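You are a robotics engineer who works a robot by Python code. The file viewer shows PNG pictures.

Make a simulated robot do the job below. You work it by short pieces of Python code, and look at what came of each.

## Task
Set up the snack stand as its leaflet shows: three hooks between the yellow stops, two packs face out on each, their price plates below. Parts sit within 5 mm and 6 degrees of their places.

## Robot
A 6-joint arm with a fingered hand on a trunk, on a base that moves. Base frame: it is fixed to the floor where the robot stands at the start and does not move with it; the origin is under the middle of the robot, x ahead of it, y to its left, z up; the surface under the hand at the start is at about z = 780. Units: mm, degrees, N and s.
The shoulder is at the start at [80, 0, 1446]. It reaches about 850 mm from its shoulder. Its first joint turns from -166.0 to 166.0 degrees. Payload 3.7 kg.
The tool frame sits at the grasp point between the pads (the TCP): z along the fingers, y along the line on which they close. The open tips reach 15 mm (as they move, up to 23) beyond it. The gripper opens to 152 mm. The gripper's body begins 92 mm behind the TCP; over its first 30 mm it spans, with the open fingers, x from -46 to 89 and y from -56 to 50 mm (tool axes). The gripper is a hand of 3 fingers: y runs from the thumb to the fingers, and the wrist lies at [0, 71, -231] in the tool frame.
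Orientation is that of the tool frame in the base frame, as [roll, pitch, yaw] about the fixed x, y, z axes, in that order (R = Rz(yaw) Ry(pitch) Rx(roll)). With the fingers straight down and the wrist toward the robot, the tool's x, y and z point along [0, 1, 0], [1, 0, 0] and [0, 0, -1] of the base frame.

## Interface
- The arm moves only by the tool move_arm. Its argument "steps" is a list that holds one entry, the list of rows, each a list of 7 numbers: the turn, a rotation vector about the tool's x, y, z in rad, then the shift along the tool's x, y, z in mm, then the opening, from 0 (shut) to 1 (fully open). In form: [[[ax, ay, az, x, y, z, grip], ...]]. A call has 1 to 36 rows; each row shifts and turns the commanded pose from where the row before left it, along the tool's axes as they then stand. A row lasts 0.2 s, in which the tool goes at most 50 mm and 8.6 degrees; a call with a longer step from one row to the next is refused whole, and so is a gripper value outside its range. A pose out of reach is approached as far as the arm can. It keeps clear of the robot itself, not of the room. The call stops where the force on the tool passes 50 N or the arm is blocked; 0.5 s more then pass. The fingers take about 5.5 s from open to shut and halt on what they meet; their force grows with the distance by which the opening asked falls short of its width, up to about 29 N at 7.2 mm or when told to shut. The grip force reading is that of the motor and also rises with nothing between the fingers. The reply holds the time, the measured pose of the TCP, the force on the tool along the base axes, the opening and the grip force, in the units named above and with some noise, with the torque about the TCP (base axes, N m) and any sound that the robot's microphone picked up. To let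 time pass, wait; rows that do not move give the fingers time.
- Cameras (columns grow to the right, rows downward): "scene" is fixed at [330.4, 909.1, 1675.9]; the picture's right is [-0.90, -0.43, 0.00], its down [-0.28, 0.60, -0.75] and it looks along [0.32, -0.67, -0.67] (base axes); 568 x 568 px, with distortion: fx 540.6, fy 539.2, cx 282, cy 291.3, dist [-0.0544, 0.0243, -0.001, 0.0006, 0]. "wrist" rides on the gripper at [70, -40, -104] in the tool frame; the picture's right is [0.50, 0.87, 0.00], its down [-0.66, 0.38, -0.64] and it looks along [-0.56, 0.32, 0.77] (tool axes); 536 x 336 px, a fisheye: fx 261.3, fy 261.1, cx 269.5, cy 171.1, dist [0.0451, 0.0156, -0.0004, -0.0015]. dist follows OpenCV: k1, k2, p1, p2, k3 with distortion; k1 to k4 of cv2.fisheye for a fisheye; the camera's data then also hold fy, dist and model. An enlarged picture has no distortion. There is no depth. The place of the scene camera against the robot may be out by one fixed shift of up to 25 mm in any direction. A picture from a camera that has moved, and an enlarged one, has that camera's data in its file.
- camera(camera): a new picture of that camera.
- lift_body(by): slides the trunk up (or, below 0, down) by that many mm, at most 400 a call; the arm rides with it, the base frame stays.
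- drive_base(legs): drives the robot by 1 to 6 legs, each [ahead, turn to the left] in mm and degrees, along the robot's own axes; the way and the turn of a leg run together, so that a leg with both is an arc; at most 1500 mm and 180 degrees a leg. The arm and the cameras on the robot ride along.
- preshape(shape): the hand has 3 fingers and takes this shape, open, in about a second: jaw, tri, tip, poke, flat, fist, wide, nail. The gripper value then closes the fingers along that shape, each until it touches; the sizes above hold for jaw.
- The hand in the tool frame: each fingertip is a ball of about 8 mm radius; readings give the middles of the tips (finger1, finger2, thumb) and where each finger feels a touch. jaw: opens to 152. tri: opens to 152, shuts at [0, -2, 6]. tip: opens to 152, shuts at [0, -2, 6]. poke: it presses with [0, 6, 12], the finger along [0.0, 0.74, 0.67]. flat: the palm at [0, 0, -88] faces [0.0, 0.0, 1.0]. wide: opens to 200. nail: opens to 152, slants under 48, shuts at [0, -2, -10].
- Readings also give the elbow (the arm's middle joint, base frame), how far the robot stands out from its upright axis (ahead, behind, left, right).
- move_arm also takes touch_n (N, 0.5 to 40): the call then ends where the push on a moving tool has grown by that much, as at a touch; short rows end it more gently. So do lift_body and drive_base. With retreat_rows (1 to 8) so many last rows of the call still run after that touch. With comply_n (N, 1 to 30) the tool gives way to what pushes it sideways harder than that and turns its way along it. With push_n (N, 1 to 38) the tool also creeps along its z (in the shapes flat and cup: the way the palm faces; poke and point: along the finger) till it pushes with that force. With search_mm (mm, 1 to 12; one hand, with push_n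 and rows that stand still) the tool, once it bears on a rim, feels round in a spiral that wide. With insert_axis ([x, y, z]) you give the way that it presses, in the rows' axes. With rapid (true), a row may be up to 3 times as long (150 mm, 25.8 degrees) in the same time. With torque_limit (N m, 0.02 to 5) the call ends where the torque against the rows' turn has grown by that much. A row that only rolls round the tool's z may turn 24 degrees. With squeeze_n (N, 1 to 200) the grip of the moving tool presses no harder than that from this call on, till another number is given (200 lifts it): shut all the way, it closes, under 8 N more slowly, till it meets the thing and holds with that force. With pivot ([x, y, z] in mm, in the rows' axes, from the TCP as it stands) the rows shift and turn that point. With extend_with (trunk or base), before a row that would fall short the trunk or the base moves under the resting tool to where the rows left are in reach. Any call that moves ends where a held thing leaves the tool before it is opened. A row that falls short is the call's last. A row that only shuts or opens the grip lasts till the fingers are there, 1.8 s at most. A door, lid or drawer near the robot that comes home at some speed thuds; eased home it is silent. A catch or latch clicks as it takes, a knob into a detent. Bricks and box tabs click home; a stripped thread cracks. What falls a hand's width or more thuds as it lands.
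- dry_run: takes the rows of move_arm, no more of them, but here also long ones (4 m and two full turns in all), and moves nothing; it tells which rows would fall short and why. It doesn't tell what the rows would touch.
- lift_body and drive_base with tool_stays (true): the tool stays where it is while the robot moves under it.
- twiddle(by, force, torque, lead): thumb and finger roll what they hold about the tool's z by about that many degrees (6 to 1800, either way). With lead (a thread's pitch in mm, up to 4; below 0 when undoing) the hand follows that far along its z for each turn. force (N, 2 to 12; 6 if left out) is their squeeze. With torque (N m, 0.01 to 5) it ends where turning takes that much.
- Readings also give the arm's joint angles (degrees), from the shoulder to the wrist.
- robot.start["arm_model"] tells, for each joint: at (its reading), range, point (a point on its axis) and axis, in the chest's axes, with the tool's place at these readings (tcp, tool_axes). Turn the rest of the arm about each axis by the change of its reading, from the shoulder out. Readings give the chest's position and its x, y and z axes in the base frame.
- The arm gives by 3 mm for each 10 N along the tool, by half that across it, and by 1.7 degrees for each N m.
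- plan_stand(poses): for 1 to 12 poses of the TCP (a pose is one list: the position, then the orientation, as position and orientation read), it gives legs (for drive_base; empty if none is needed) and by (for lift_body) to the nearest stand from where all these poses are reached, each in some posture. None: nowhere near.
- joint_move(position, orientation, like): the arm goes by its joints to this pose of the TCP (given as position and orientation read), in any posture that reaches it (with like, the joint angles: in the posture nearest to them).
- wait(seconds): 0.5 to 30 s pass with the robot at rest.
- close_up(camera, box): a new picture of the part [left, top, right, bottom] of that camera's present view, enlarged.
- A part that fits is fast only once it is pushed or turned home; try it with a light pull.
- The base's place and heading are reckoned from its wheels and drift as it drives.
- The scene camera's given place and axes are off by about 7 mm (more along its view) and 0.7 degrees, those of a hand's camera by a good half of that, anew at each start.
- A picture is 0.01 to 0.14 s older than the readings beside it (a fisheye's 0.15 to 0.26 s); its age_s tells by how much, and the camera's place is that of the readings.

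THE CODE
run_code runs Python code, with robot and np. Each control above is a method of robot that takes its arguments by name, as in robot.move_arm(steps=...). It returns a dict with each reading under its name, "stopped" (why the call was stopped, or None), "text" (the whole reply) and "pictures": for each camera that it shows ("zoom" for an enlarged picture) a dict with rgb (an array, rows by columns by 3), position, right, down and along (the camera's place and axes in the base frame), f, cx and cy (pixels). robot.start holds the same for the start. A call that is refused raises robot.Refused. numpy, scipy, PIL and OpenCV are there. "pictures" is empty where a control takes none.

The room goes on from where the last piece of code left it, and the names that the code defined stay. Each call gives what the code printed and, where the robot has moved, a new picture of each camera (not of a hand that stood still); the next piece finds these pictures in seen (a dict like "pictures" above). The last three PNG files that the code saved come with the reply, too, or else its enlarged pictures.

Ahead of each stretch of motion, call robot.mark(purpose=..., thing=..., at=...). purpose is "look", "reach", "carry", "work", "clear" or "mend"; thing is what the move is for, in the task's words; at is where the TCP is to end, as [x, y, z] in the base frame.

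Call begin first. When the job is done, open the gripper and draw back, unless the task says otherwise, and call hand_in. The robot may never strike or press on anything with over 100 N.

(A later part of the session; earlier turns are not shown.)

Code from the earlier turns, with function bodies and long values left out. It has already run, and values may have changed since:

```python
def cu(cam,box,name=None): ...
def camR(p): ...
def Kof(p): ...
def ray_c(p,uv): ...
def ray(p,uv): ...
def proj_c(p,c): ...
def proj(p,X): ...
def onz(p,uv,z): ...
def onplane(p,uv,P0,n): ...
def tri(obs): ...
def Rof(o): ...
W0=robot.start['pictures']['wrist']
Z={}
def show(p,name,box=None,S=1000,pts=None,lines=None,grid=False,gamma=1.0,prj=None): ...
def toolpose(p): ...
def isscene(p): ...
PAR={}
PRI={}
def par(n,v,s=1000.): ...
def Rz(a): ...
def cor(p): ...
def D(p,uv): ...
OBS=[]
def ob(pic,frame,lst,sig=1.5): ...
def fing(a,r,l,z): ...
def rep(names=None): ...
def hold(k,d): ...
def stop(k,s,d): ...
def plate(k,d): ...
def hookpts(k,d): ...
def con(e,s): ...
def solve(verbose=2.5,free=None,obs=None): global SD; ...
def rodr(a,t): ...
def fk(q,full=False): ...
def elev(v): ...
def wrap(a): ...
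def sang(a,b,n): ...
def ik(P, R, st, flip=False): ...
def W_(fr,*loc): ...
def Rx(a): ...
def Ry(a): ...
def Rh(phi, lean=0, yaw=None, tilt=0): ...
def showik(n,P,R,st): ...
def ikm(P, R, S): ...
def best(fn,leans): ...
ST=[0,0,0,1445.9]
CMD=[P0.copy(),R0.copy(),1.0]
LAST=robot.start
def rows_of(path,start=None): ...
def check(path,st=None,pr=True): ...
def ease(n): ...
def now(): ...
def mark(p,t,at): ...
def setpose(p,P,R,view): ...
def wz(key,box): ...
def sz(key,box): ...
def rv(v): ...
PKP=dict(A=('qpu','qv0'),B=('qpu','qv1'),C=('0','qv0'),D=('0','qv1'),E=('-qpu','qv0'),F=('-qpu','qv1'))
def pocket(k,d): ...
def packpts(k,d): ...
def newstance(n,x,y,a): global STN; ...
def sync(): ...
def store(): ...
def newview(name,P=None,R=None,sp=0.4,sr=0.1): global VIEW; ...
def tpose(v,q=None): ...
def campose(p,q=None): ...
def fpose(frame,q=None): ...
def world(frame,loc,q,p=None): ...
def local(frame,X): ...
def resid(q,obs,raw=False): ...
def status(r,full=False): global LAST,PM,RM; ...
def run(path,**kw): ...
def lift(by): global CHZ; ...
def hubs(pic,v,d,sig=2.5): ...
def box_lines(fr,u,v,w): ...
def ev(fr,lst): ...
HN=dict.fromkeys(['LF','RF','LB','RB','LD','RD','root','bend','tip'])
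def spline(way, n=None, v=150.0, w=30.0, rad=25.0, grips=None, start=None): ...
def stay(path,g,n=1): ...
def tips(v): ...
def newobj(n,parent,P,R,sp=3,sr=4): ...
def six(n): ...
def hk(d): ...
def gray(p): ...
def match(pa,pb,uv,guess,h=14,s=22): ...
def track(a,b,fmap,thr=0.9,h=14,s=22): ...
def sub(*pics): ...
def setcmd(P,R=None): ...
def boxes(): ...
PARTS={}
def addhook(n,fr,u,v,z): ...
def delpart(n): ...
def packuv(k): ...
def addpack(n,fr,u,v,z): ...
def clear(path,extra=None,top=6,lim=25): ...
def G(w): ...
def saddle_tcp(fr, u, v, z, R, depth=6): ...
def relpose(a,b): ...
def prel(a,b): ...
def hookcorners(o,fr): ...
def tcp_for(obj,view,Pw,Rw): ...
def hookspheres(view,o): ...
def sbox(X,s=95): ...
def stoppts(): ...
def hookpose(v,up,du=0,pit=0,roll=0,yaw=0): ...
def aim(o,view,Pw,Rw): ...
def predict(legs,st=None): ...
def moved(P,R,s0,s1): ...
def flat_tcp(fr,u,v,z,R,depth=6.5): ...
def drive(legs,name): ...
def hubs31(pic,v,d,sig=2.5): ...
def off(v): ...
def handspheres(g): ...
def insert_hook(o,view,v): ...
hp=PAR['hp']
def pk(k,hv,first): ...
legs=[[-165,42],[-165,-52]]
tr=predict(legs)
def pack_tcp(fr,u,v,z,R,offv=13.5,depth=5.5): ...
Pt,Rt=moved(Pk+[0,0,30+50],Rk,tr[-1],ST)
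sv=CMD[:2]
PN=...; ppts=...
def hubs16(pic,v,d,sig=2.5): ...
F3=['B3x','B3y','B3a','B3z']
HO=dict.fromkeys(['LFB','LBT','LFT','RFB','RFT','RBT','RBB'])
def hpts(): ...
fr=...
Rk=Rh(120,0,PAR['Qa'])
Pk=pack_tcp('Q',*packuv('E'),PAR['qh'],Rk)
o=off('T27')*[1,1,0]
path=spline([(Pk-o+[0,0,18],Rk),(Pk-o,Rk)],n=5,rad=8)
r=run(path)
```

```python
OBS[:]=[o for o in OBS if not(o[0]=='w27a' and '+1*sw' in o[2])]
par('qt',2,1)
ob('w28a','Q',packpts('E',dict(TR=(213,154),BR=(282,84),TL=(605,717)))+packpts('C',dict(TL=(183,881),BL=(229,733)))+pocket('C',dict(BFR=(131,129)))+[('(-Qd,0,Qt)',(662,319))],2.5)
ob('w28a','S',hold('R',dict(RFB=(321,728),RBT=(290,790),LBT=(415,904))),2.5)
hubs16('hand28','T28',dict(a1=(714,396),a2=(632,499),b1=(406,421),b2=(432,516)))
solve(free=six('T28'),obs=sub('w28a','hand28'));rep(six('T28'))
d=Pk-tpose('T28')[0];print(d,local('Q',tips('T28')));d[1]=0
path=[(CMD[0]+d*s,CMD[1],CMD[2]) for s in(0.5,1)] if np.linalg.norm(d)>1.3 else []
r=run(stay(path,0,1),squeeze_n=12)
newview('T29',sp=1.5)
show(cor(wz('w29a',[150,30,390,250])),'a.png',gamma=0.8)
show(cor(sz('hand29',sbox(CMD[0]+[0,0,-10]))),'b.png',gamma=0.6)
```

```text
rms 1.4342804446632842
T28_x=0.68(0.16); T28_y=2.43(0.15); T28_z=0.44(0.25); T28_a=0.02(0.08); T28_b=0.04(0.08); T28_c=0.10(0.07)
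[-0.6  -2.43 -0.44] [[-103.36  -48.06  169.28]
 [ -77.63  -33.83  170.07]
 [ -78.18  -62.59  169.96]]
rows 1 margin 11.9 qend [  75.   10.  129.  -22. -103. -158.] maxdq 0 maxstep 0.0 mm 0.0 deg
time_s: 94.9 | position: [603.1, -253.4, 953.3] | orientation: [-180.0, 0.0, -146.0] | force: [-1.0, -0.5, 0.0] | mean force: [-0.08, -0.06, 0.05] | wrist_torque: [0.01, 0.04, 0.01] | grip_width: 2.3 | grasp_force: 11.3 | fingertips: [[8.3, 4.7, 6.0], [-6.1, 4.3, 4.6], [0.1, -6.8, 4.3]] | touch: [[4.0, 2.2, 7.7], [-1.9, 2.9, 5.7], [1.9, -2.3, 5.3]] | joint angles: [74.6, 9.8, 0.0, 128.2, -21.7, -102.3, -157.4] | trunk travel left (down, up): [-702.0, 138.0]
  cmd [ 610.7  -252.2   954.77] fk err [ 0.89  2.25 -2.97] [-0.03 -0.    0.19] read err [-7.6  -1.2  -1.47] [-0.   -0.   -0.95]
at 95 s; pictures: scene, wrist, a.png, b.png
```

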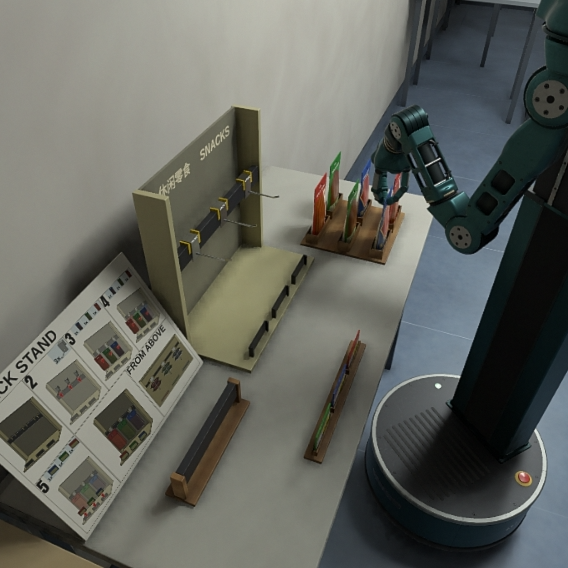

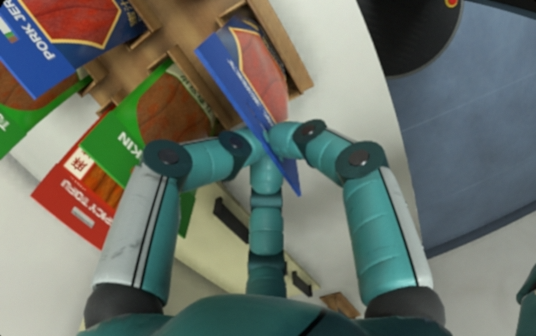

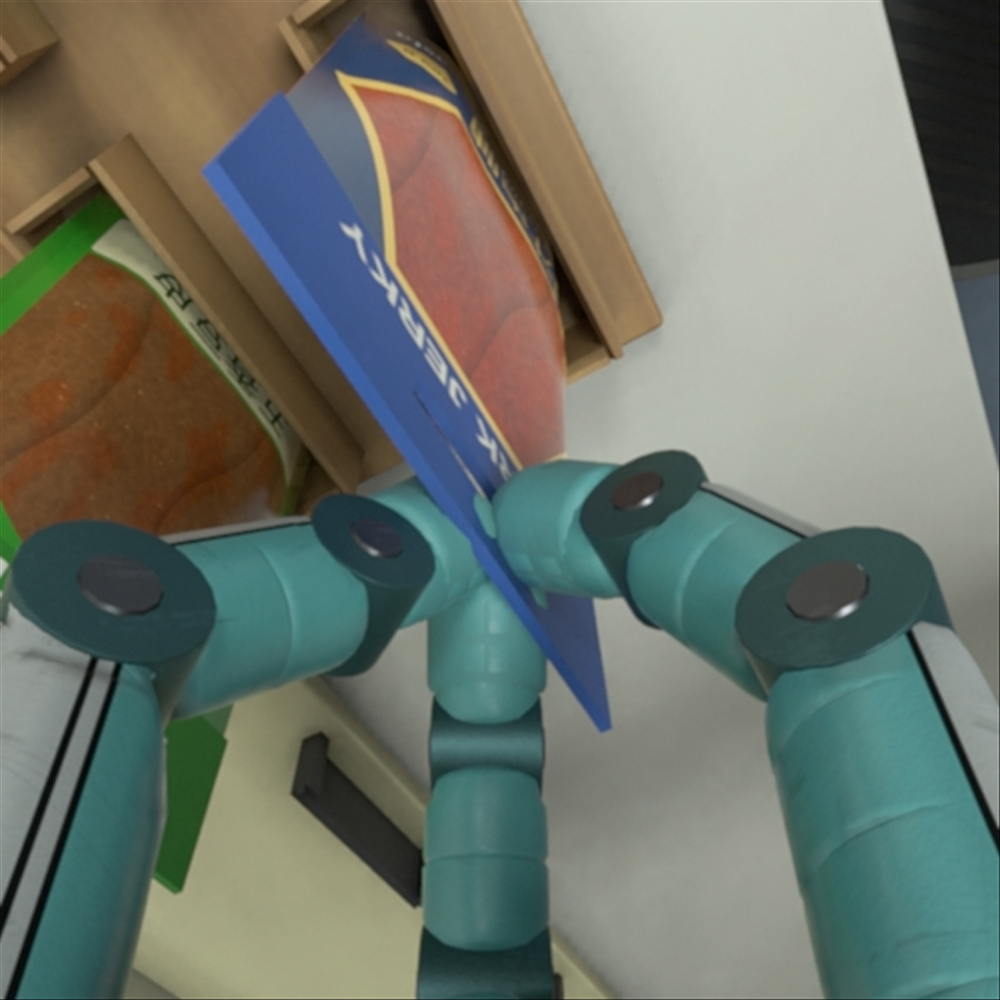

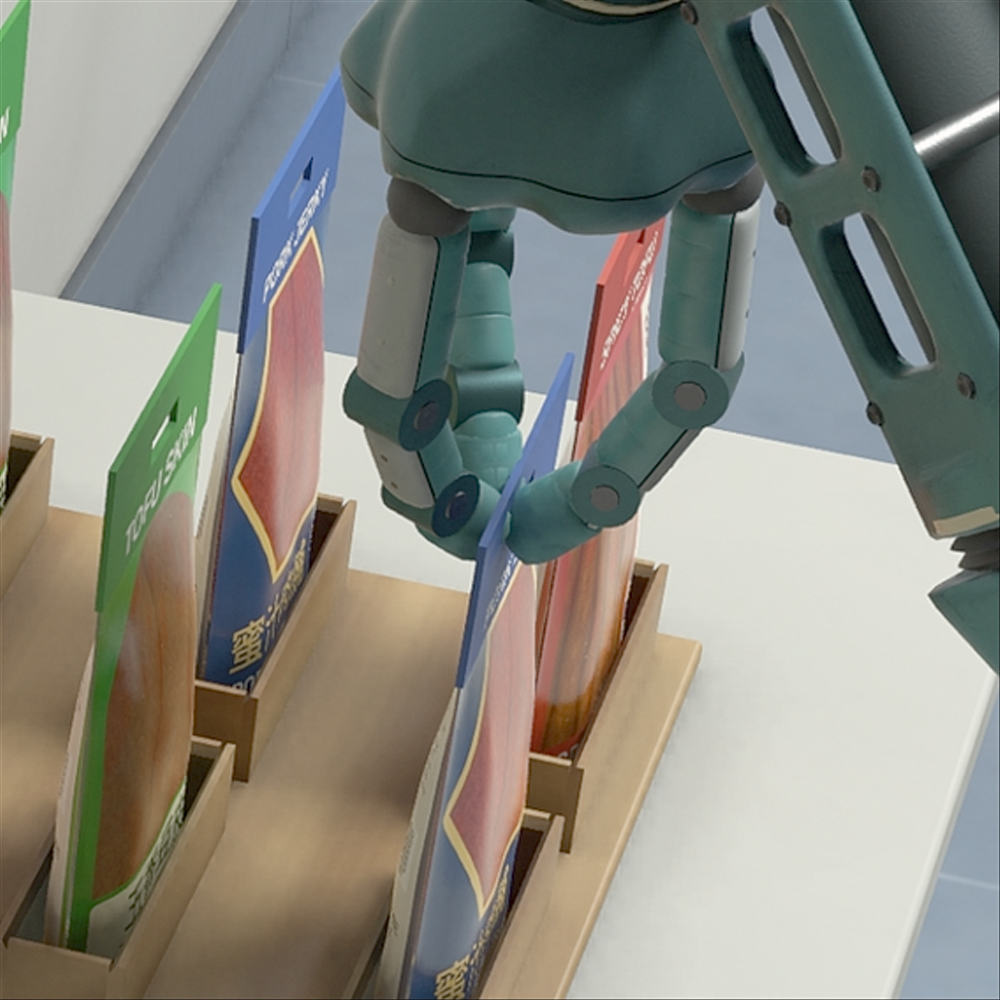

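```python
delpart('packE');FING=[np.hypot(*t[:2]) for t in LAST['fingertips']]
mark('carry','first blue pack',W_('S',127,-hp+15,240))
r=run(spline([(CMD[0]+[0,0,24],CMD[1])],n=4))
newview('T30',sp=1.5)
show(cor(wz('w30a',[150,30,390,250])),'a.png',gamma=0.8)
print([(match(Z['w29a'],Z['w30a'],u,u,h=12)[0]-u) for u in np.array([(215,163),(350,235),(343,78),(607,725)])])
```

```text
rows 4 margin 6.8 qend [  75.   13.  131.  -22. -108. -160.] maxdq 1.8 maxstep 8.2 mm 0.0 deg
time_s: 96.0 | position: [603.7, -254.9, 976.0] | orientation: [-179.9, 0.0, -146.0] | force: [-0.1, -0.3, -0.9] | wrist_torque: [-0.02, 0.06, 0.01] | grip_width: 1.9 | grasp_force: 12.4 | fingertips: [[8.3, 4.7, 6.0], [-6.1, 4.3, 4.6], [0.1, -6.8, 4.3]] | touch: [[3.8, 1.9, 5.9], [-1.6, 2.9, 4.6], [1.9, -3.2, 5.5]] | joint angles: [74.7, 12.9, 0.0, 130.8, -22.2, -107.5, -159.6] | trunk travel left (down, up): [-702.0, 138.0]
  cmd [ 610.7  -252.2   978.77] fk err [ 0.79  1.79 -2.27] [-0.04 -0.09  0.16] read err [-7.   -2.7  -2.77] [-0.08 -0.06 -0.95]
[array([ 4.57, -4.  ]), array([1.52, 0.41]), array([3.72, 5.72]), array([0.15, 1.35])]
at 96 s; pictures: scene, wrist, a.png
```

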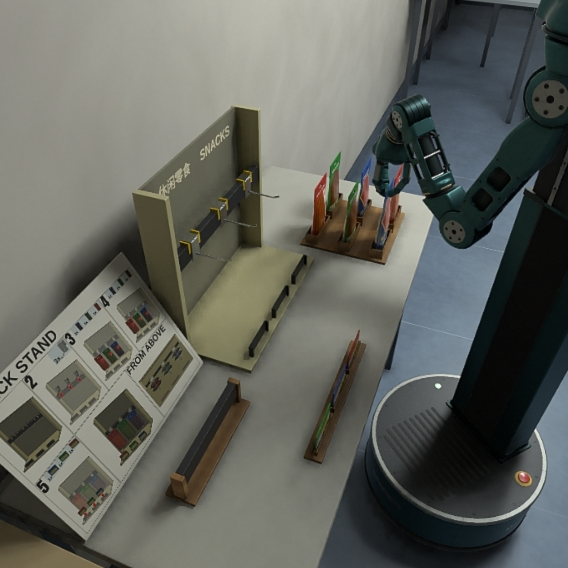

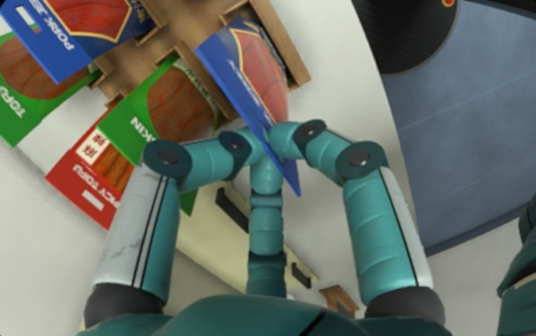

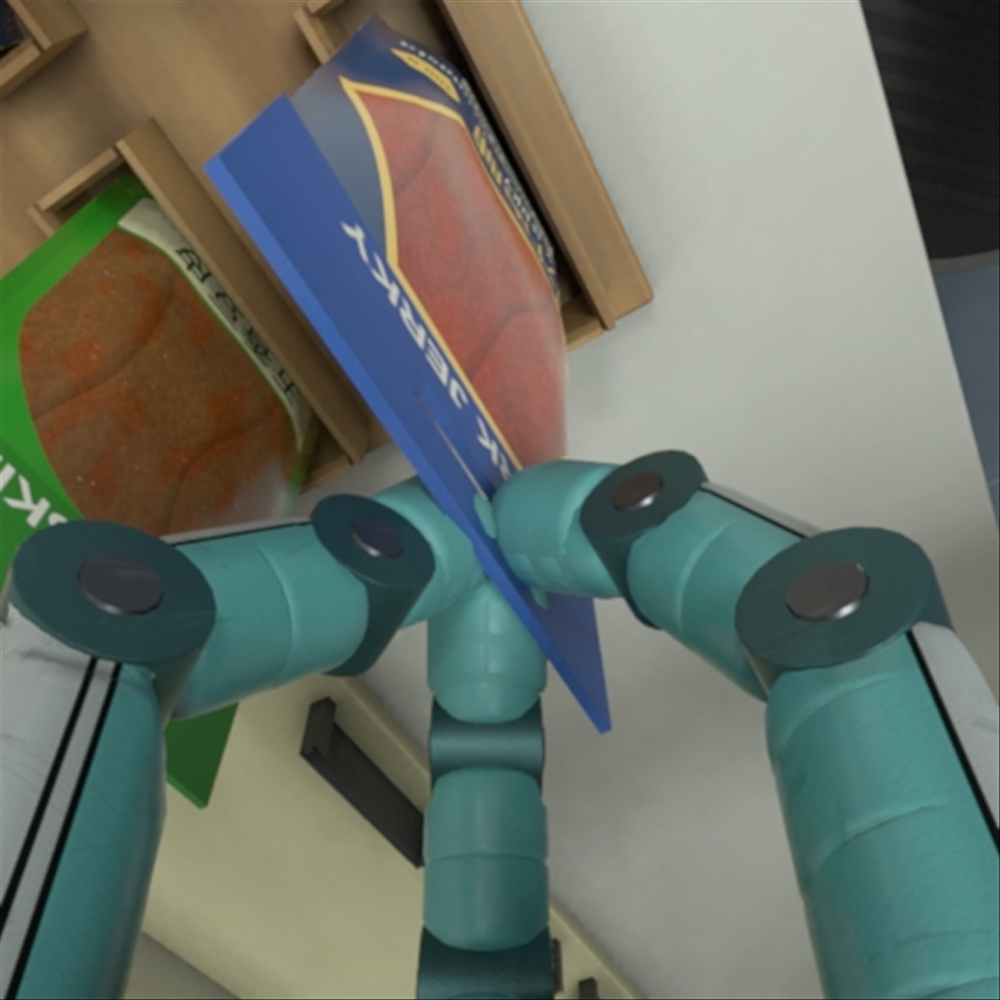

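```python
def pf(d):
    o=[]
    for a,b in d.items():
        u='qt/2' if a[0]=='b' else '-qt/2'; a=a.lstrip('b')
        s='' if a[-1]=='L' else '-'; w='sw' if a[0]=='s' else 'qw'; dz={'T':'0','B':'qhh','sT':'slt','sB':'slb'}[a[:-1]]
        o.append((f'({u},{s}{w},-{dz})',b))
    return o
def packspheres(P,R):
    L=[(0,v,z,1) for v in(-47,-25,25,47) for z in(-1,-20,-40,-80,-120,-166)]+[(0,v,z,12) for v in(-30,0,30) for z in(-70,-100,-130,-150)]
    return np.array([[*(P+R@x[:3]),x[3]] for x in np.array(L,float)])
def tipof(o): return local('S',ev(o,hk(HN)))[-1]
SC=lambda:(PAR['slt']+PAR['slb'])/2
def packpose(u,v,zs,pit=0,roll=0,yaw=0):
    # slot centre at (u,v,zs) in the stand's frame
    R=Rz(PAR['Sa']+yaw)@Ry(pit)@Rx(roll); return W_('S',u,v,zs)+R[:,2]*SC(),R
def held_from_rack(name,k,gview,view):
    P,R=fpose(gview);newobj(name,view,R.T@(W_('Q',*packuv(k),PAR['qh'])+[0,0,0.7]-P),R.T@Rz(PAR['Qa']),3,5)
held_from_rack('OE','E','T28','T30')
tp=tipof('OR');Pp,Rp=tcp_for('OE','T30',*packpose(tp[0]-11,tp[1],tp[2]));EX=packspheres(*relpose('T30','OE'))
u,v=packuv('E')
path=spline([(W_('Q',u+2,v+14,175+46),CMD[1]),(W_('Q',u+25,85,235),CMD[1]),(Pp-Rz(PAR['Sa'])@[25,0,0],Rp),(Pp,Rp)],v=120,rad=[10,50,20])
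clear(path,EX);r=run(path)
newview('T31',sp=1.5)
def hookspts(): return np.vstack([ev(o,hk(HN)) for o in('OL','OM','OR')])
show(cor(wz('w31a',[100,20,330,230])),'a.png',gamma=0.7,pts=np.vstack([stoppts(),hookspts()]))
show(cor(sz('hand31',sbox(CMD[0]+[20,0,-20],80))),'b.png',gamma=0.6)
```

```text
clear: HRtip:3.9(th0@16), HRpeg:15.4(th0@16)
rows 17 margin -6.9 qend [  41.   43.   87.  -39. -108. -132.] maxdq 6.6 maxstep 30.4 mm 0.0 deg
Traceback (most recent call last):
  File "code78", line 23, in <module>
    clear(path,EX);r=run(path)
                     ~~~^^^^^^
  File "code26", line 66, in run
    assert check(path)>0
           ^^^^^^^^^^^^^
AssertionError
at 96 s; pictures: none, as the robot has not moved
```

```python
path=spline([(W_('Q',u+2,v+14,175+42),CMD[1]),(W_('Q',u+25,75,216),Rh(120,0,tilt=9)),(Pp-Rz(PAR['Sa'])@[25,0,0],Rp),(Pp,Rp)],v=120,rad=[10,50,20],w=60)
clear(path,EX);r=run(path)
newview('T31',sp=1.5)
def hookspts(): return np.vstack([ev(o,hk(HN)) for o in('OL','OM','OR')])
show(cor(wz('w31a',[100,20,330,230])),'a.png',gamma=0.7,pts=np.vstack([stoppts(),hookspts()]))
show(cor(sz('hand31',sbox(CMD[0]+[20,0,-20],80))),'b.png',gamma=0.6)
```

```text
clear: HRtip:3.9(th0@16), HRpeg:15.4(th0@16)
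rows 17 margin 0.5 qend [  41.   43.   87.  -39. -108. -132.] maxdq 7.1 maxstep 29.8 mm 1.8 deg
time_s: 100.4 | position: [797.4, -42.3, 1022.0] | orientation: [179.9, 0.0, -145.9] | force: [-0.4, 0.0, -1.0] | wrist_torque: [-0.01, -0.01, -0.02] | grip_width: 1.9 | grasp_force: 12.1 | fingertips: [[8.3, 4.7, 6.0], [-6.1, 4.3, 4.6], [0.1, -6.8, 4.3]] | touch: [[4.8, 2.1, 5.8], [-2.1, 3.3, 4.7], [2.1, -2.9, 4.5]] | joint angles: [40.6, 42.2, 0.0, 87.4, -38.7, -107.7, -131.4] | trunk travel left (down, up): [-702.0, 138.0]
  cmd [ 803.84  -36.83 1024.57] fk err [-0.75  1.32 -3.01] [ 0.01 -0.    0.13] read err [-6.44 -5.47 -2.57] [ 0.06  0.01 -0.99]
at 100 s; pictures: scene, wrist, a.png, b.png
```

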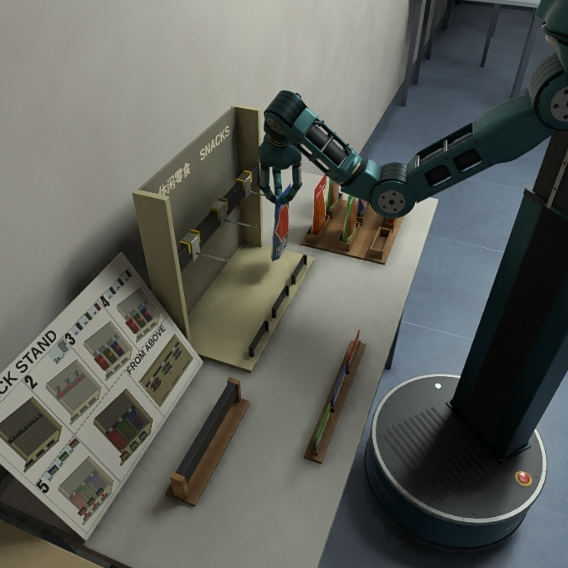

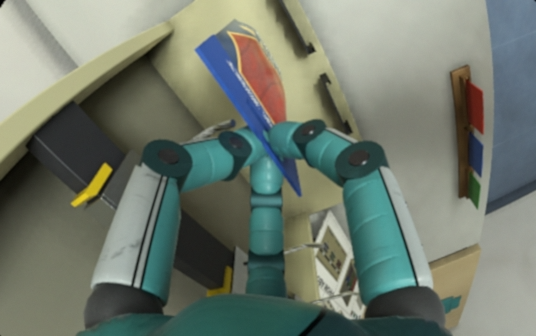

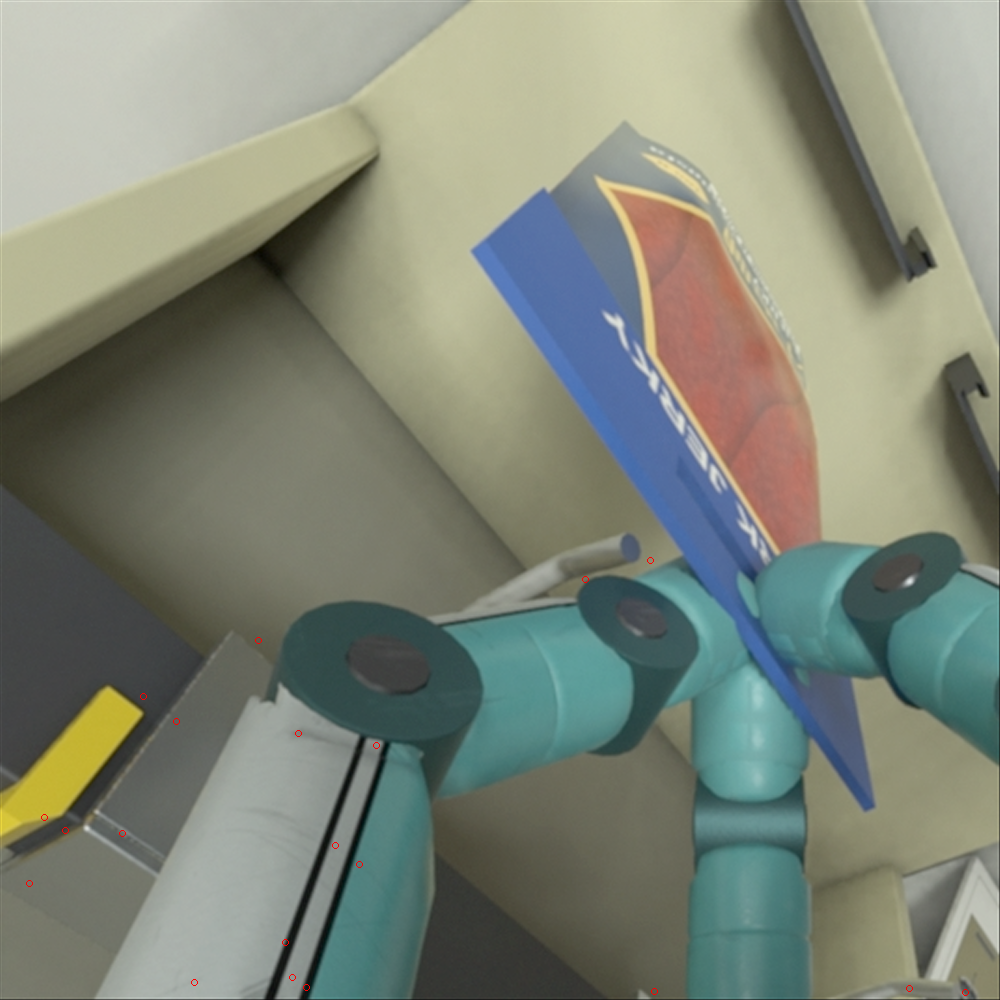

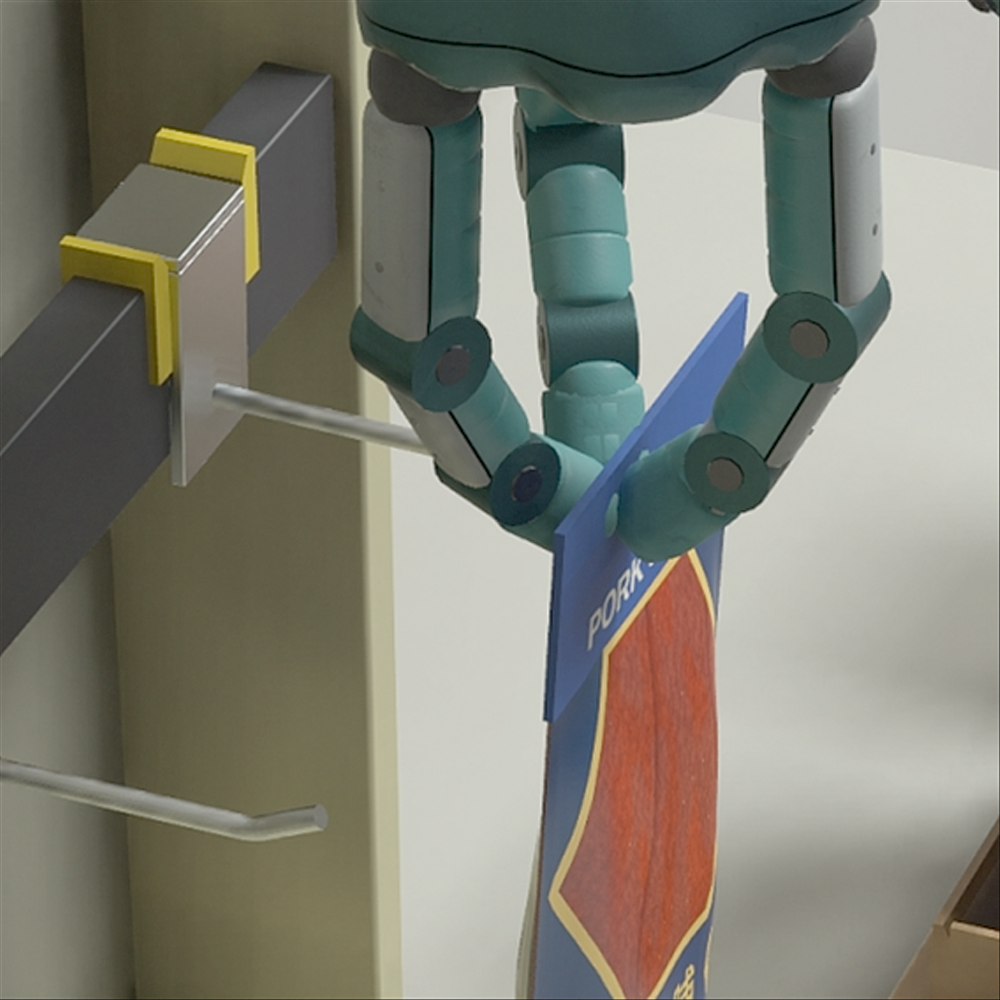

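```python
ob('w31a','OR',hk(dict(tip=(629,547),bend=(562,568),RD=(233,631),RF=(88,826))),2)
ob('w31a','S',stop('R',-1,dict(BO=(108,685),BI=(144,712)))+hold('R',dict(LFT=(936,263),LBT=(909,282)))+hold('M',dict(RFB=(968,352),RBB=(944,368))),2.5)
P,R=relpose('T30','OE');newobj('OE1','T31',P,R,3,5)
ob('w31a','OE1',pf(dict(TR=(485,240),bTR=(470,250),BR=(545,187),TL=(876,806),bTL=(865,812))),2)
ob('hand31','OE1',pf(dict(TR=(748,294),bTR=(740,291),TL=(564,535),bTL=(554,533),BL=(553,721),bBL=(543,719))),2)
ob('hand31','OM',hk(dict(tip=(319,818))),2)
for v in('T27','T28','T31'):
    for a in 'xyz': PRI[f'{v}_{a}']=(0,1.2)
solve(free=six('OE1')+six('T31')+six('T27')+six('T28')+F3+['qt'],obs=sub('w31a','hand31','w27a','w27b','w27c','hand27','w28a','hand28'));sync();rep(six('OE1')+six('T31')+six('T27')+six('T28')+F3+['qt'])
def packrep(o,view,h):
    prel('S',o);print('slot',local('S',W_(o,0,0,-SC())),'tip',tipof(h));print(local(o,tips(view)))
packrep('OE1','T31','OR')
show(cor(wz('w31b',[15,95,150,220])),'a.png',gamma=0.7,pts=np.vstack([stoppts(),hookspts()]),S=700)
show(cor(wz('w31c',[205,85,295,175])),'b.png',gamma=0.6,pts=np.vstack([ev('OE1',pf(PN)),hookspts()]),S=700)
```

```text
rms 1.8811940556896098
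   w27a (0+C_u-1+-1*sw/47*C_w-slb*C_l,qv0+C_v+-1*sw,qh-slb) [135. 592.] [-0.76 -6.28]
   w27a (-qpu-qpd,qv0-qpw,qph) [410. 137.] [ 6.5  -4.26]
   w27a (-qpu-qpd,qv0+qpw,qph) [563. 452.] [ 6.96 -2.46]
   w27a (-qpu-qpd,qv1+qpw,qph) [379.  47.] [-6.26 -4.6 ]
OE1_x=-1.00(0.16); OE1_y=0.08(0.11); OE1_z=1.18(0.27); OE1_a=1.91(0.21); OE1_b=-2.74(0.34); OE1_c=0.36(0.14); T31_x=-0.96(0.73); T31_y=1.54(0.73); T31_z=-1.12(0.46); T31_a=-0.01(0.08); T31_b=0.02(0.07); T31_c=-0.01(0.09); T27_x=0.27(0.71); T27_y=-2.06(0.71); T27_z=-1.25(0.45); T27_a=0.05(0.04); T27_b=0.11(0.05); T27_c=-0.10(0.07); T28_x=0.77(0.71); T28_y=0.53(0.71); T28_z=0.52(0.46); T28_a=0.02(0.08); T28_b=0.04(0.08); T28_c=0.05(0.08); B3x=248.61(0.70); B3y=-151.44(0.91); B3a=54.01(0.07); B3z=-0.32(0.41); qt=1.96(0.19)
OE1 in S [  58.33 -125.17  245.23] rpy [ 1.89 -2.72  0.42]
slot [  59.06 -124.65  229.82] tip [  71.46 -129.21  229.84]
[[-5.81 15.47 -7.87]
 [ 6.94 22.3  -7.31]
 [ 7.09  9.6  -6.61]]
at 100 s; pictures: a.png, b.png
```

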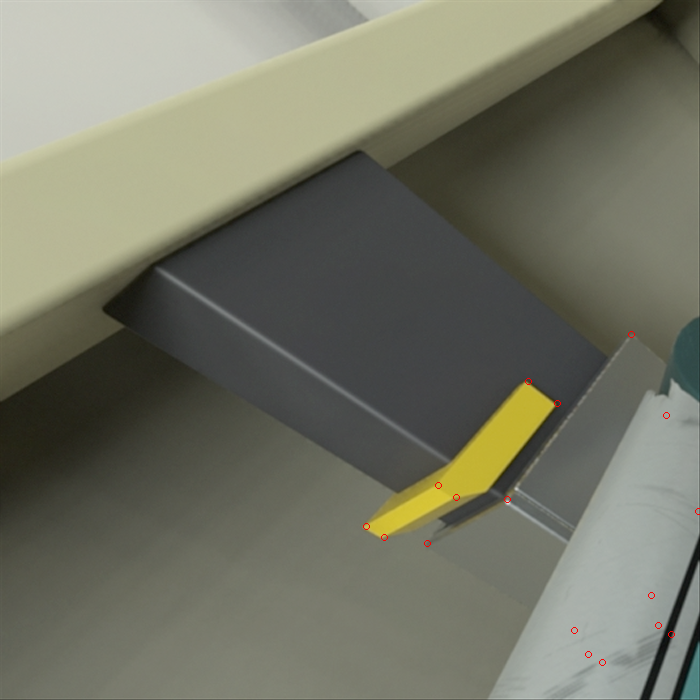

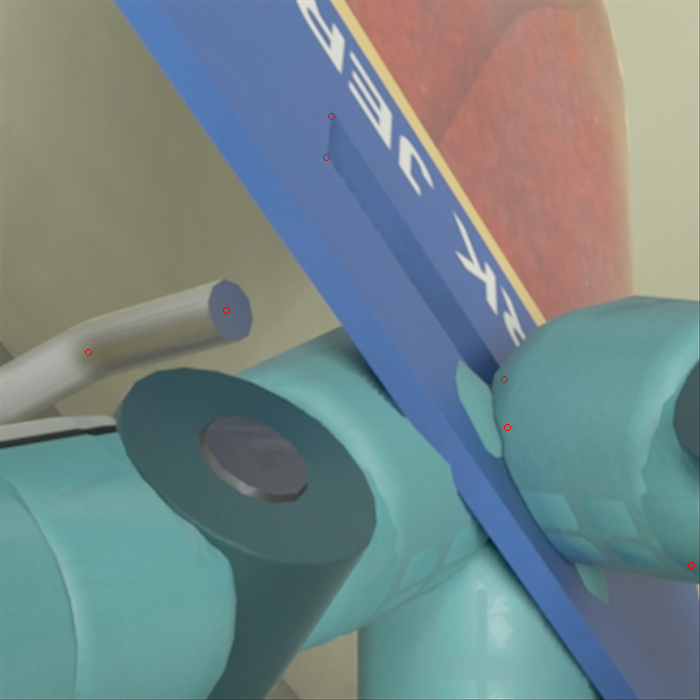

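```python
import inspect
packrep('OE1','T31','OR')
print(local('S',ev('OR',hk(HN))),HN)
print({k:round(v,2) for k,v in PAR.items() if k.startswith('T31') or k.startswith('q') or k.startswith('k')})
print(SC())
print(list(Z.keys())[-10:])
```

```text
OE1 in S [  58.33 -125.17  245.23] rpy [ 1.89 -2.72  0.42]
slot [  59.06 -124.65  229.82] tip [  71.46 -129.21  229.84]
[[-5.81 15.47 -7.87]
 [ 6.94 22.3  -7.31]
 [ 7.09  9.6  -6.61]]
[[ 148.96 -114.42  262.26]
 [ 148.93 -144.1   262.28]
 [ 170.32 -114.44  262.55]
 [ 170.29 -144.12  262.58]
 [ 149.64 -114.46  214.16]
 [ 149.61 -144.14  214.19]
 [ 149.46 -129.29  225.49]
 [  84.75 -129.22  224.54]
 [  71.46 -129.21  229.84]] {'LF': None, 'RF': None, 'LB': None, 'RB': None, 'LD': None, 'RD': None, 'root': None, 'bend': None, 'tip': None}
{'kpd': 11.6, 'kpw': 116.21, 'kpi': 105.04, 'kph': 68.95, 'kz': 72.32, 'kf': -10.47, 'kb': 10.89, 'kw': 14.84, 'kh': 48.1, 'k1': 69.94, 'k2': 0.11, 'k3': -70.02, 'krz': 69.45, 'krd': 7.07, 'qw': 47.92, 'qh': 175.23, 'qhh': 39.98, 'qpu': 90.03, 'qv0': -64.0, 'qv1': -195.52, 'qpd': 17.35, 'qpw': 53.95, 'qph': 35.44, 'qt': 1.96, 'T31_x': -0.96, 'T31_y': 1.54, 'T31_z': -1.12, 'T31_a': -0.01, 'T31_b': 0.02, 'T31_c': -0.01}
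15.440675260267422
['w27c', 'w28a', 'hand28', 'w29a', 'hand29', 'w30a', 'w31a', 'hand31', 'w31b', 'w31c']
at 100 s; pictures: none, as the robot has not moved
```

```python
EX=packspheres(*relpose('T31','OE1'))
print(PARTS.keys())
def A_(u,z,pit,v=-129.25,o='OE1',vw='T31',roll=0,yaw=0): return aim(o,vw,*packpose(u,v,z,pit,roll,yaw))
for pit in(-14,-17,-20,-23):
    for u in (127,129):
        P,R=A_(u,225,pit);print(pit,u,local('S',P));clear([(P,R,0)],EX);clear([(P,R,G(10))]);clear([(P,R,G(14))]); print('   margin',check([(P,R,0)],pr=False))
```

```text
dict_keys(['pr', 'pb', 'pg', 'packA', 'packAbelly', 'packB', 'packBbelly', 'packC', 'packCbelly', 'packD', 'packDbelly', 'packF', 'packFbelly', 'HL', 'HLpeg', 'HLtip', 'HR', 'HRpeg', 'HRtip', 'HM', 'HMpeg', 'HMtip'])
-14 127 [ 128.54 -115.17  239.79]
  clear: HR:1.9(th1@0), HRpeg:2.1(th0@0), rail:2.3(f21@0), stopRr:2.4(th1@0), stopRl:6.5(f20@0), HRtip:12.8(f11@0)
  clear: HRpeg:0.3(th0@0), HR:0.4(th1@0), rail:0.5(f21@0), stopRr:0.5(th1@0), stopRl:6.2(f20@0), HRtip:10.8(f10@0)
  clear: rail:-0.2(f21@0), HR:-0.1(th1@0), stopRr:0.0(th1@0), HRpeg:0.4(th0@0), stopRl:6.3(f20@0), HRtip:9.8(f10@0)
   margin 21.467151481131722
-14 129 [ 130.54 -115.17  239.79]
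  clear: HR:-0.1(th1@0), rail:0.3(f21@0), stopRr:0.7(th1@0), HRpeg:2.1(th0@0), stopRl:4.7(f20@0), HRtip:13.8(f11@0)
  clear: rail:-1.5(f21@0), HR:-1.5(th1@0), stopRr:-1.2(th1@0), HRpeg:0.3(th0@0), stopRl:4.5(f20@0), HRtip:12.1(f10@0)
  clear: rail:-2.2(f21@0), HR:-2.0(th1@0), stopRr:-1.7(th1@0), HRpeg:0.4(th0@0), stopRl:4.7(f20@0), HRtip:10.9(f10@0)
   margin 21.76479577006033
-17 127 [ 127.83 -115.17  239.81]
  clear: HRpeg:2.3(th0@0), HR:3.9(th1@0), rail:4.0(f21@0), stopRr:4.6(th1@0), stopRl:7.2(f20@0), HRtip:11.3(f11@0)
  clear: HRpeg:0.7(th0@0), rail:2.3(f21@0), HR:2.6(th1@0), stopRr:2.9(th1@0), stopRl:6.7(f20@0), HRtip:9.8(f10@0)
  clear: HRpeg:0.9(th0@0), rail:1.7(f21@0), HR:2.0(th1@0), stopRr:2.4(th1@0), stopRl:6.8(f20@0), HRtip:8.7(f10@0)
   margin 22.68538168764178
-17 129 [ 129.83 -115.17  239.81]
  clear: HR:2.0(th1@0), rail:2.0(f21@0), HRpeg:2.3(th0@0), stopRr:2.8(th1@0), stopRl:5.4(f20@0), HRtip:12.4(f11@0)
  clear: rail:0.3(f21@0), HR:0.6(th1@0), HRpeg:0.7(th0@0), stopRr:1.1(th1@0), stopRl:5.0(f20@0), HRtip:10.7(f11@0)
  clear: rail:-0.3(f21@0), HR:0.2(th1@0), stopRr:0.7(th1@0), HRpeg:0.9(th0@0), stopRl:5.1(f20@0), HRtip:9.9(f10@0)
   margin 22.965118588240244
-20 127 [ 127.11 -115.17  239.79]
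  clear: HRpeg:2.4(th0@0), rail:5.8(f21@0), HR:6.0(th1@0), stopRr:6.8(th1@0), stopRl:7.9(f20@0), HRtip:10.0(f11@0)
  clear: HRpeg:1.1(th0@0), rail:4.0(f20@0), HR:4.7(th1@0), stopRr:5.3(th1@0), stopRl:7.3(f20@0), HRtip:8.6(f11@0)
  clear: HRpeg:1.3(th0@0), rail:3.1(f20@0), HR:4.1(th1@0), stopRr:4.6(th1@0), stopRl:7.2(f20@0), HRtip:7.9(f10@0)
   margin 24.111119711256393
-20 129 [ 129.11 -115.17  239.79]
  clear: HRpeg:2.4(th0@0), rail:3.8(f21@0), HR:4.0(th1@0), stopRr:5.0(th1@0), stopRl:6.1(f20@0), HRtip:11.0(f11@0)
  clear: HRpeg:1.1(th0@0), rail:2.0(f20@0), HR:2.8(th1@0), stopRr:3.4(th1@0), stopRl:5.5(f20@0), HRtip:9.4(f11@0)
  clear: rail:1.1(f20@0), HRpeg:1.3(th0@0), HR:2.1(th1@0), stopRr:2.7(th1@0), stopRl:5.4(f20@0), HRtip:8.6(f11@0)
   margin 24.375287322804084
-23 127 [ 126.4  -115.17  239.73]
  clear: HRpeg:2.6(th0@0), rail:7.2(f20@0), HR:8.1(th1@0), stopRl:8.7(f20@0), HRtip:8.8(f11@0), stopRr:9.1(th1@0)
  clear: HRpeg:1.4(th0@0), rail:5.2(f20@0), HR:6.6(th1@0), HRtip:7.4(f11@0), stopRr:7.6(th1@0), stopRl:7.9(f20@0)
  clear: HRpeg:1.7(th0@0), rail:4.4(f20@0), HR:6.0(th1@0), stopRr:6.7(th1@0), HRtip:6.8(f11@0), stopRl:7.6(f20@0)
   margin 25.7327481303698
-23 129 [ 128.4  -115.17  239.73]
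  clear: HRpeg:2.6(th0@0), rail:5.2(f20@0), HR:6.1(th1@0), stopRl:6.9(f20@0), stopRr:7.2(th1@0), HRtip:9.8(f11@0)
  clear: HRpeg:1.4(th0@0), rail:3.2(f20@0), HR:4.6(th1@0), stopRr:5.7(th1@0), stopRl:6.1(f20@0), HRtip:8.2(f11@0)
  clear: HRpeg:1.7(th0@0), rail:2.4(f20@0), HR:4.0(th1@0), stopRr:4.7(th1@0), stopRl:5.8(f20@0), HRtip:7.4(f11@0)
   margin 25.982994144231043
at 100 s; pictures: none, as the robot has not moved
```

```python
way=[A_(66,229.9,-1),A_(72,229.7,0),A_(85,224.9,-2),A_(100,224.8,-9)]
path=spline(way,n=11,v=30,w=15,rad=[4,2,3,3])
check(path);clear(path,EX)
mark('carry','first blue pack',A_(128.5,224,-18)[0])
r=run(path,touch_n=3)
newview('T32',sp=1.5)
p=wz('w32a',[100,20,330,230]);show(cor(p),'a.png',gamma=0.8)
p=sz('hand32',sbox(CMD[0]+[10,0,-20],80));show(cor(p),'b.png',gamma=0.8)
```

```text
rows 11 margin 7.0 qend [  41.   44.   82.  -40.  -99. -126.] maxdq 3.1 maxstep 6.4 mm 2.1 deg
  clear: HRtip:-0.0(th0@5), HRpeg:1.2(th0@7), stopRr:23.2(th1@10), HR:23.9(th1@10)
rows 11 margin 7.0 qend [  41.   44.   82.  -40.  -99. -126.] maxdq 3.1 maxstep 6.4 mm 2.1 deg
time_s: 103.1 | position: [839.8, -44.2, 1017.2] | orientation: [-175.2, 4.5, -146.4] | force: [0.2, -0.4, -1.2] | wrist_torque: [0.01, 0.03, -0.03] | grip_width: 1.9 | grasp_force: 12.1 | fingertips: [[8.3, 4.7, 6.0], [-6.1, 4.3, 4.6], [0.1, -6.8, 4.3]] | touch: [[4.6, 2.1, 5.8], [-2.0, 3.6, 5.4], [1.9, -2.6, 5.2]] | joint angles: [40.3, 43.5, 0.0, 81.2, -40.1, -98.6, -125.1] | trunk travel left (down, up): [-702.0, 138.0]
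  cmd [ 843.12  -35.25 1019.22] fk err [-0.11  2.31 -4.03] [-0.07 -0.11  0.15] read err [-3.32 -8.95 -2.02] [-0.07 -0.06 -1.19]
at 103 s; pictures: scene, wrist, a.png, b.png
```

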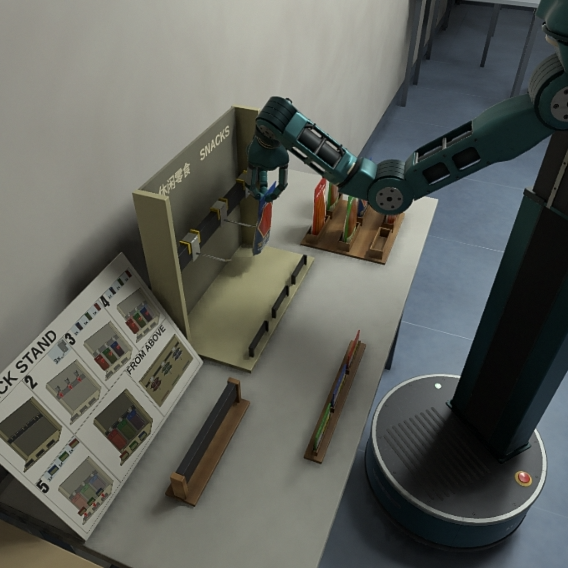

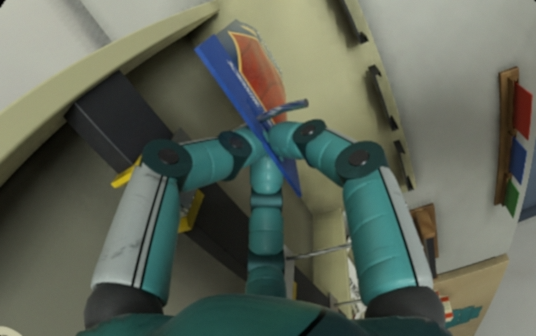

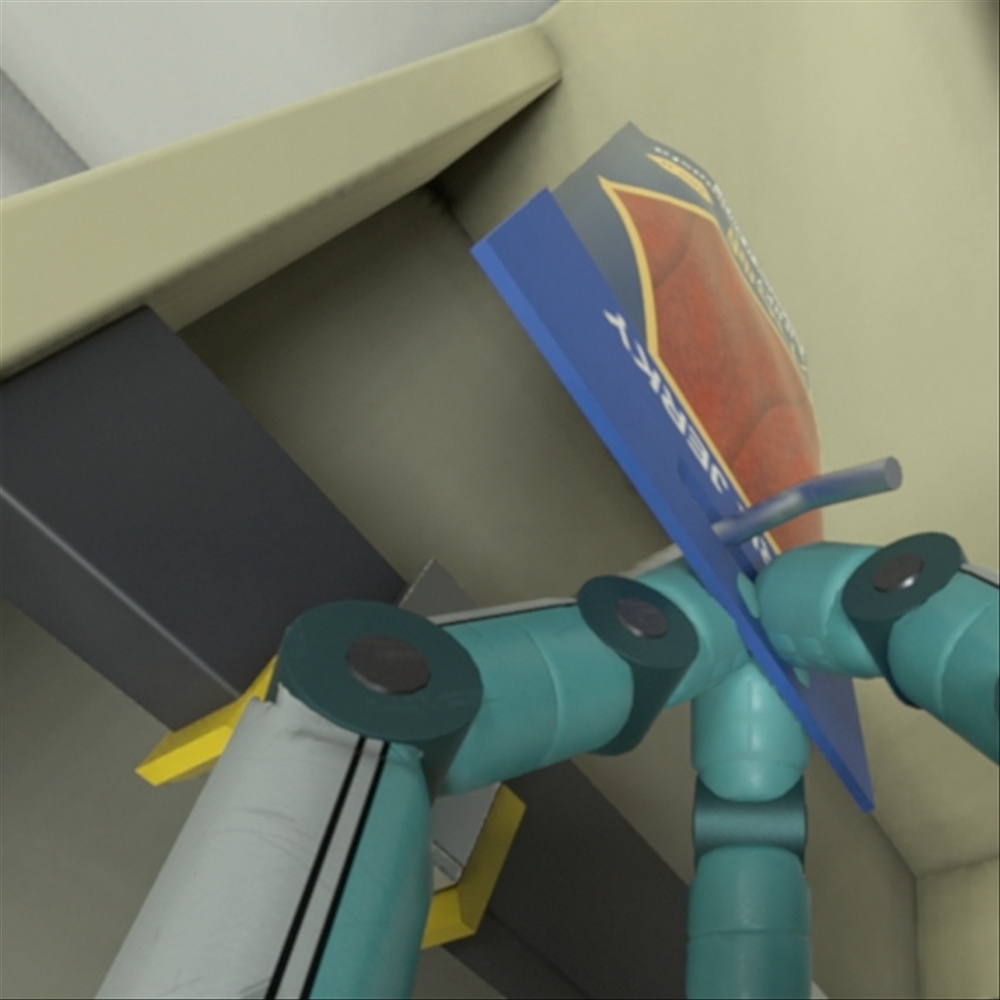

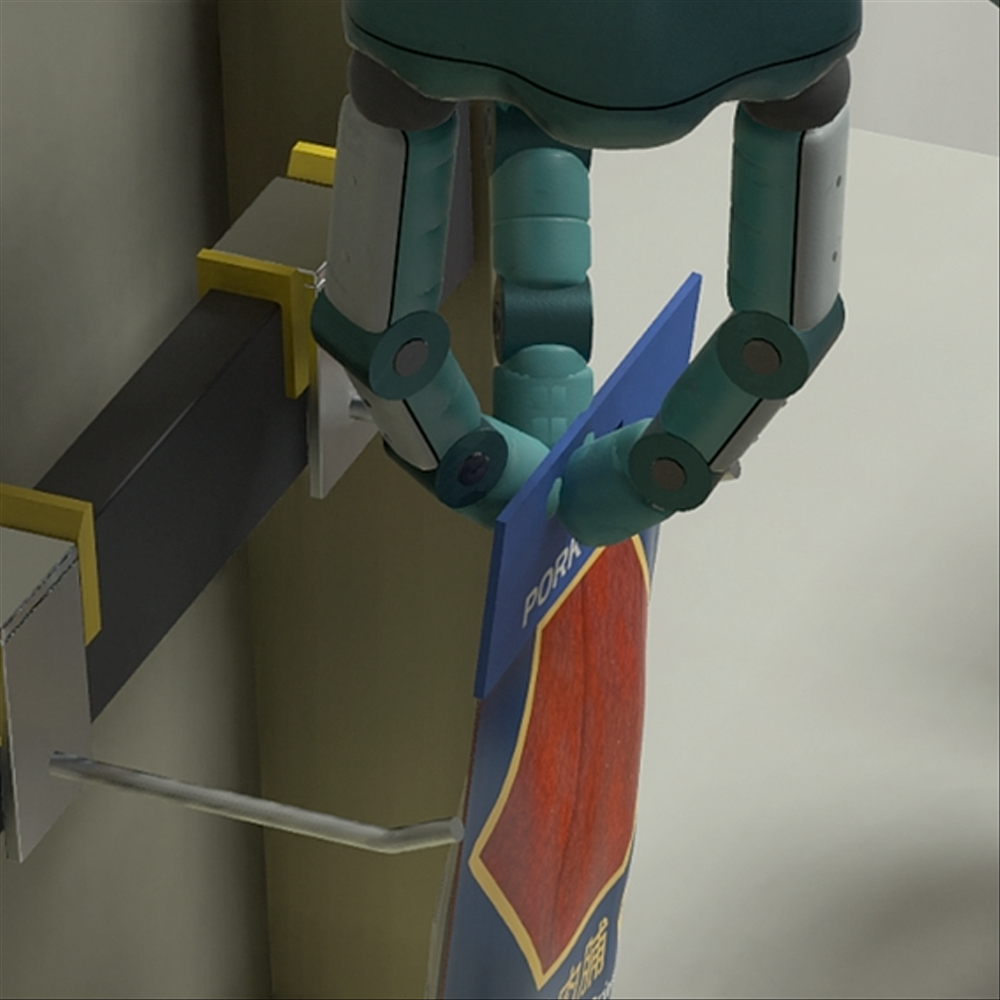

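```python
print([ (o[0],o[1],o[2],o[4]) for o in OBS if o[0] in('hand31','w31a','w31b','w31c')])
newobj('OE2','T32',*relpose('T31','OE1'),sp=0.7,sr=2)
ob('w32a','OR',hk(dict(tip=(893,473),bend=(807,497),RD=(436,560))))
ob('w32a','OE2',pf(dict(TR=(484,238),bTR=(470,248),BR=(549,187),TL=(875,806),bTL=(865,812))))
track('hand31','hand32',{'T31':'T32'})
ob('hand32','OE2',pf(dict(TR=(702,275),bTR=(693,272),TL=(508,522),bTL=(498,519),BL=(485,698),bBL=(474,695))))
solve(free=six('T32')+six('OE2'),obs=sub(['w32a','hand32']))
packrep('OE2','T32','OR');off('T32')
```

```text
[('w31a', 'OR', '(kf-pgl2,0,pgz2-kz)', array([629., 547.])), ('w31a', 'OR', '(kf-pgl,0,pgz1-kz)', array([562., 568.])), ('w31a', 'OR', '(kf,-kw,-kh)', array([233., 631.])), ('w31a', 'OR', '(kf,-kw,0)', array([ 88., 826.])), ('w31a', 'S', '(su,-hp-svo,szb)', array([108., 685.])), ('w31a', 'S', '(su,-hp-sv,szb)', array([144., 712.])), ('w31a', 'S', '(hu0,-hp+hw,tb+hh)', array([936., 263.])), ('w31a', 'S', '(hu1,-hp+hw,tb+hh)', array([909., 282.])), ('w31a', 'S', '(hu0,0-hw,tb)', array([968., 352.])), ('w31a', 'S', '(hu1,0-hw,tb)', array([944., 368.])), ('w31a', 'OE1', '(-qt/2,-qw,-0)', array([485., 240.])), ('w31a', 'OE1', '(qt/2,-qw,-0)', array([470., 250.])), ('w31a', 'OE1', '(-qt/2,-qw,-qhh)', array([545., 187.])), ('w31a', 'OE1', '(-qt/2,qw,-0)', array([876., 806.])), ('w31a', 'OE1', '(qt/2,qw,-0)', array([865., 812.])), ('hand31', 'OE1', '(-qt/2,-qw,-0)', array([748., 294.])), ('hand31', 'OE1', '(qt/2,-qw,-0)', array([740., 291.])), ('hand31', 'OE1', '(-qt/2,qw,-0)', array([564., 535.])), ('hand31', 'OE1', '(qt/2,qw,-0)', array([554., 533.])), ('hand31', 'OE1', '(-qt/2,qw,-qhh)', array([553., 721.])), ('hand31', 'OE1', '(qt/2,qw,-qhh)', array([543., 719.])), ('hand31', 'OM', '(kf-pgl2,0,pgz2-kz)', array([319.,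 818.]))]
tracked 0 of 0 hand31 hand32
rms 1.6025879299129708
   w0e (hu0,hp-hw,tb+hh) [862. 477.] [-5.69 -1.67]
   s_k1 (kf,k1-kw,kz-kh) [488. 452.] [3.13 4.06]
   s_k1 (kf,k2-kw,kz-kh) [683. 103.] [1.99 5.23]
   s_k2 (kf-pgl,k3,pgz1) [838. 541.] [ 6.36 -0.37]
   w1c (hu0,hp+hw,tb+hh) [613. 673.] [5.89 1.25]
   w0f (qpu-qpd,qv0+qpw,qph) [803. 555.] [-4.2  -3.44]
   hand11 (kf-pgl,0,pgz1-kz) [888. 587.] [ 4.73 -1.76]
   w14a (kf-pgl,0,pgz1-kz) [727. 171.] [ 7.31 -6.08]
   hand14 (kf-pgl,0,pgz1-kz) [746. 650.] [6.36 1.31]
   hand16 (kf-pgl,0,pgz1-kz) [744. 720.] [5.35 0.82]
   w16a (kf-pgl,0,pgz1-kz) [688. 114.] [ 9.31 -4.08]
   w27a (0+C_u-1+-1*sw/47*C_w-slb*C_l,qv0+C_v+-1*sw,qh-slb) [135. 592.] [-0.76 -6.28]
   w27a (-qpu-qpd,qv0-qpw,qph) [410. 137.] [ 6.5  -4.26]
   w27a (-qpu-qpd,qv0+qpw,qph) [563. 452.] [ 6.96 -2.46]
   w27a (-qpu-qpd,qv1+qpw,qph) [379.  47.] [-6.26 -4.6 ]
   w32a (kf,-kw,-kh) [436. 560.] [ 0.09 -6.46]
OE2 in S [  97.77 -130.16  239.63] rpy [ 0.53 -8.21  0.05]
slot [  99.97 -130.01  224.34] tip [  71.46 -129.21  229.84]
[[-5.89 15.51 -7.62]
 [ 6.87 22.33 -6.96]
 [ 6.98  9.64 -6.12]]
at 103 s; pictures: none, as the robot has not moved
```

```python
def A_(u,z,pit,v=-129.25,o='OE2',vw='T32',roll=0,yaw=0): return aim(o,vw,*packpose(u,v,z,pit,roll,yaw))
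way=[A_(118,224.9,-16),A_(129,224.8,-18)]
path=spline(way,n=8,v=30,w=15,rad=5)
check(path);clear(path,EX)
r=run(path,touch_n=3)
newview('T33',sp=1.5)
p=wz('w33a',[100,20,400,250]);show(cor(p),'a.png',gamma=0.8)
p=sz('hand33',sbox(CMD[0]+[0,0,-20],80));show(cor(p),'b.png',gamma=0.8)
```

```text
rows 8 margin 16.1 qend [  40.   41.   84.  -41.  -91. -120.] maxdq 1.5 maxstep 4.9 mm 2.1 deg
  clear: HRpeg:1.6(th0@0), rail:3.0(f21@7), HR:3.4(th1@7), stopRr:4.7(th1@7), HRtip:5.6(f10@0), stopRl:6.2(f20@7)
rows 8 margin 16.1 qend [  40.   41.   84.  -41.  -91. -120.] maxdq 1.5 maxstep 4.9 mm 2.1 deg
time_s: 105.0 | position: [865.9, -42.2, 1018.3] | orientation: [-170.1, 12.7, -145.6] | force: [-0.4, 0.0, -0.5] | wrist_torque: [0.05, 0.02, 0.04] | grip_width: 1.9 | grasp_force: 11.9 | fingertips: [[8.3, 4.7, 6.0], [-6.1, 4.3, 4.6], [0.1, -6.8, 4.3]] | touch: [[4.6, 1.7, 7.4], [-2.2, 2.8, 5.3], [2.5, -2.9, 4.7]] | joint angles: [39.8, 41.2, 0.0, 83.2, -41.4, -90.9, -119.2] | trunk travel left (down, up): [-702.0, 138.0]
  cmd [ 869.61  -32.05 1019.65] fk err [ 0.07  3.11 -2.55] [0.06 0.16 0.28] read err [ -3.71 -10.15  -1.35] [ 0.16  0.13 -0.97]
at 105 s; pictures: scene, wrist, a.png, b.png
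```

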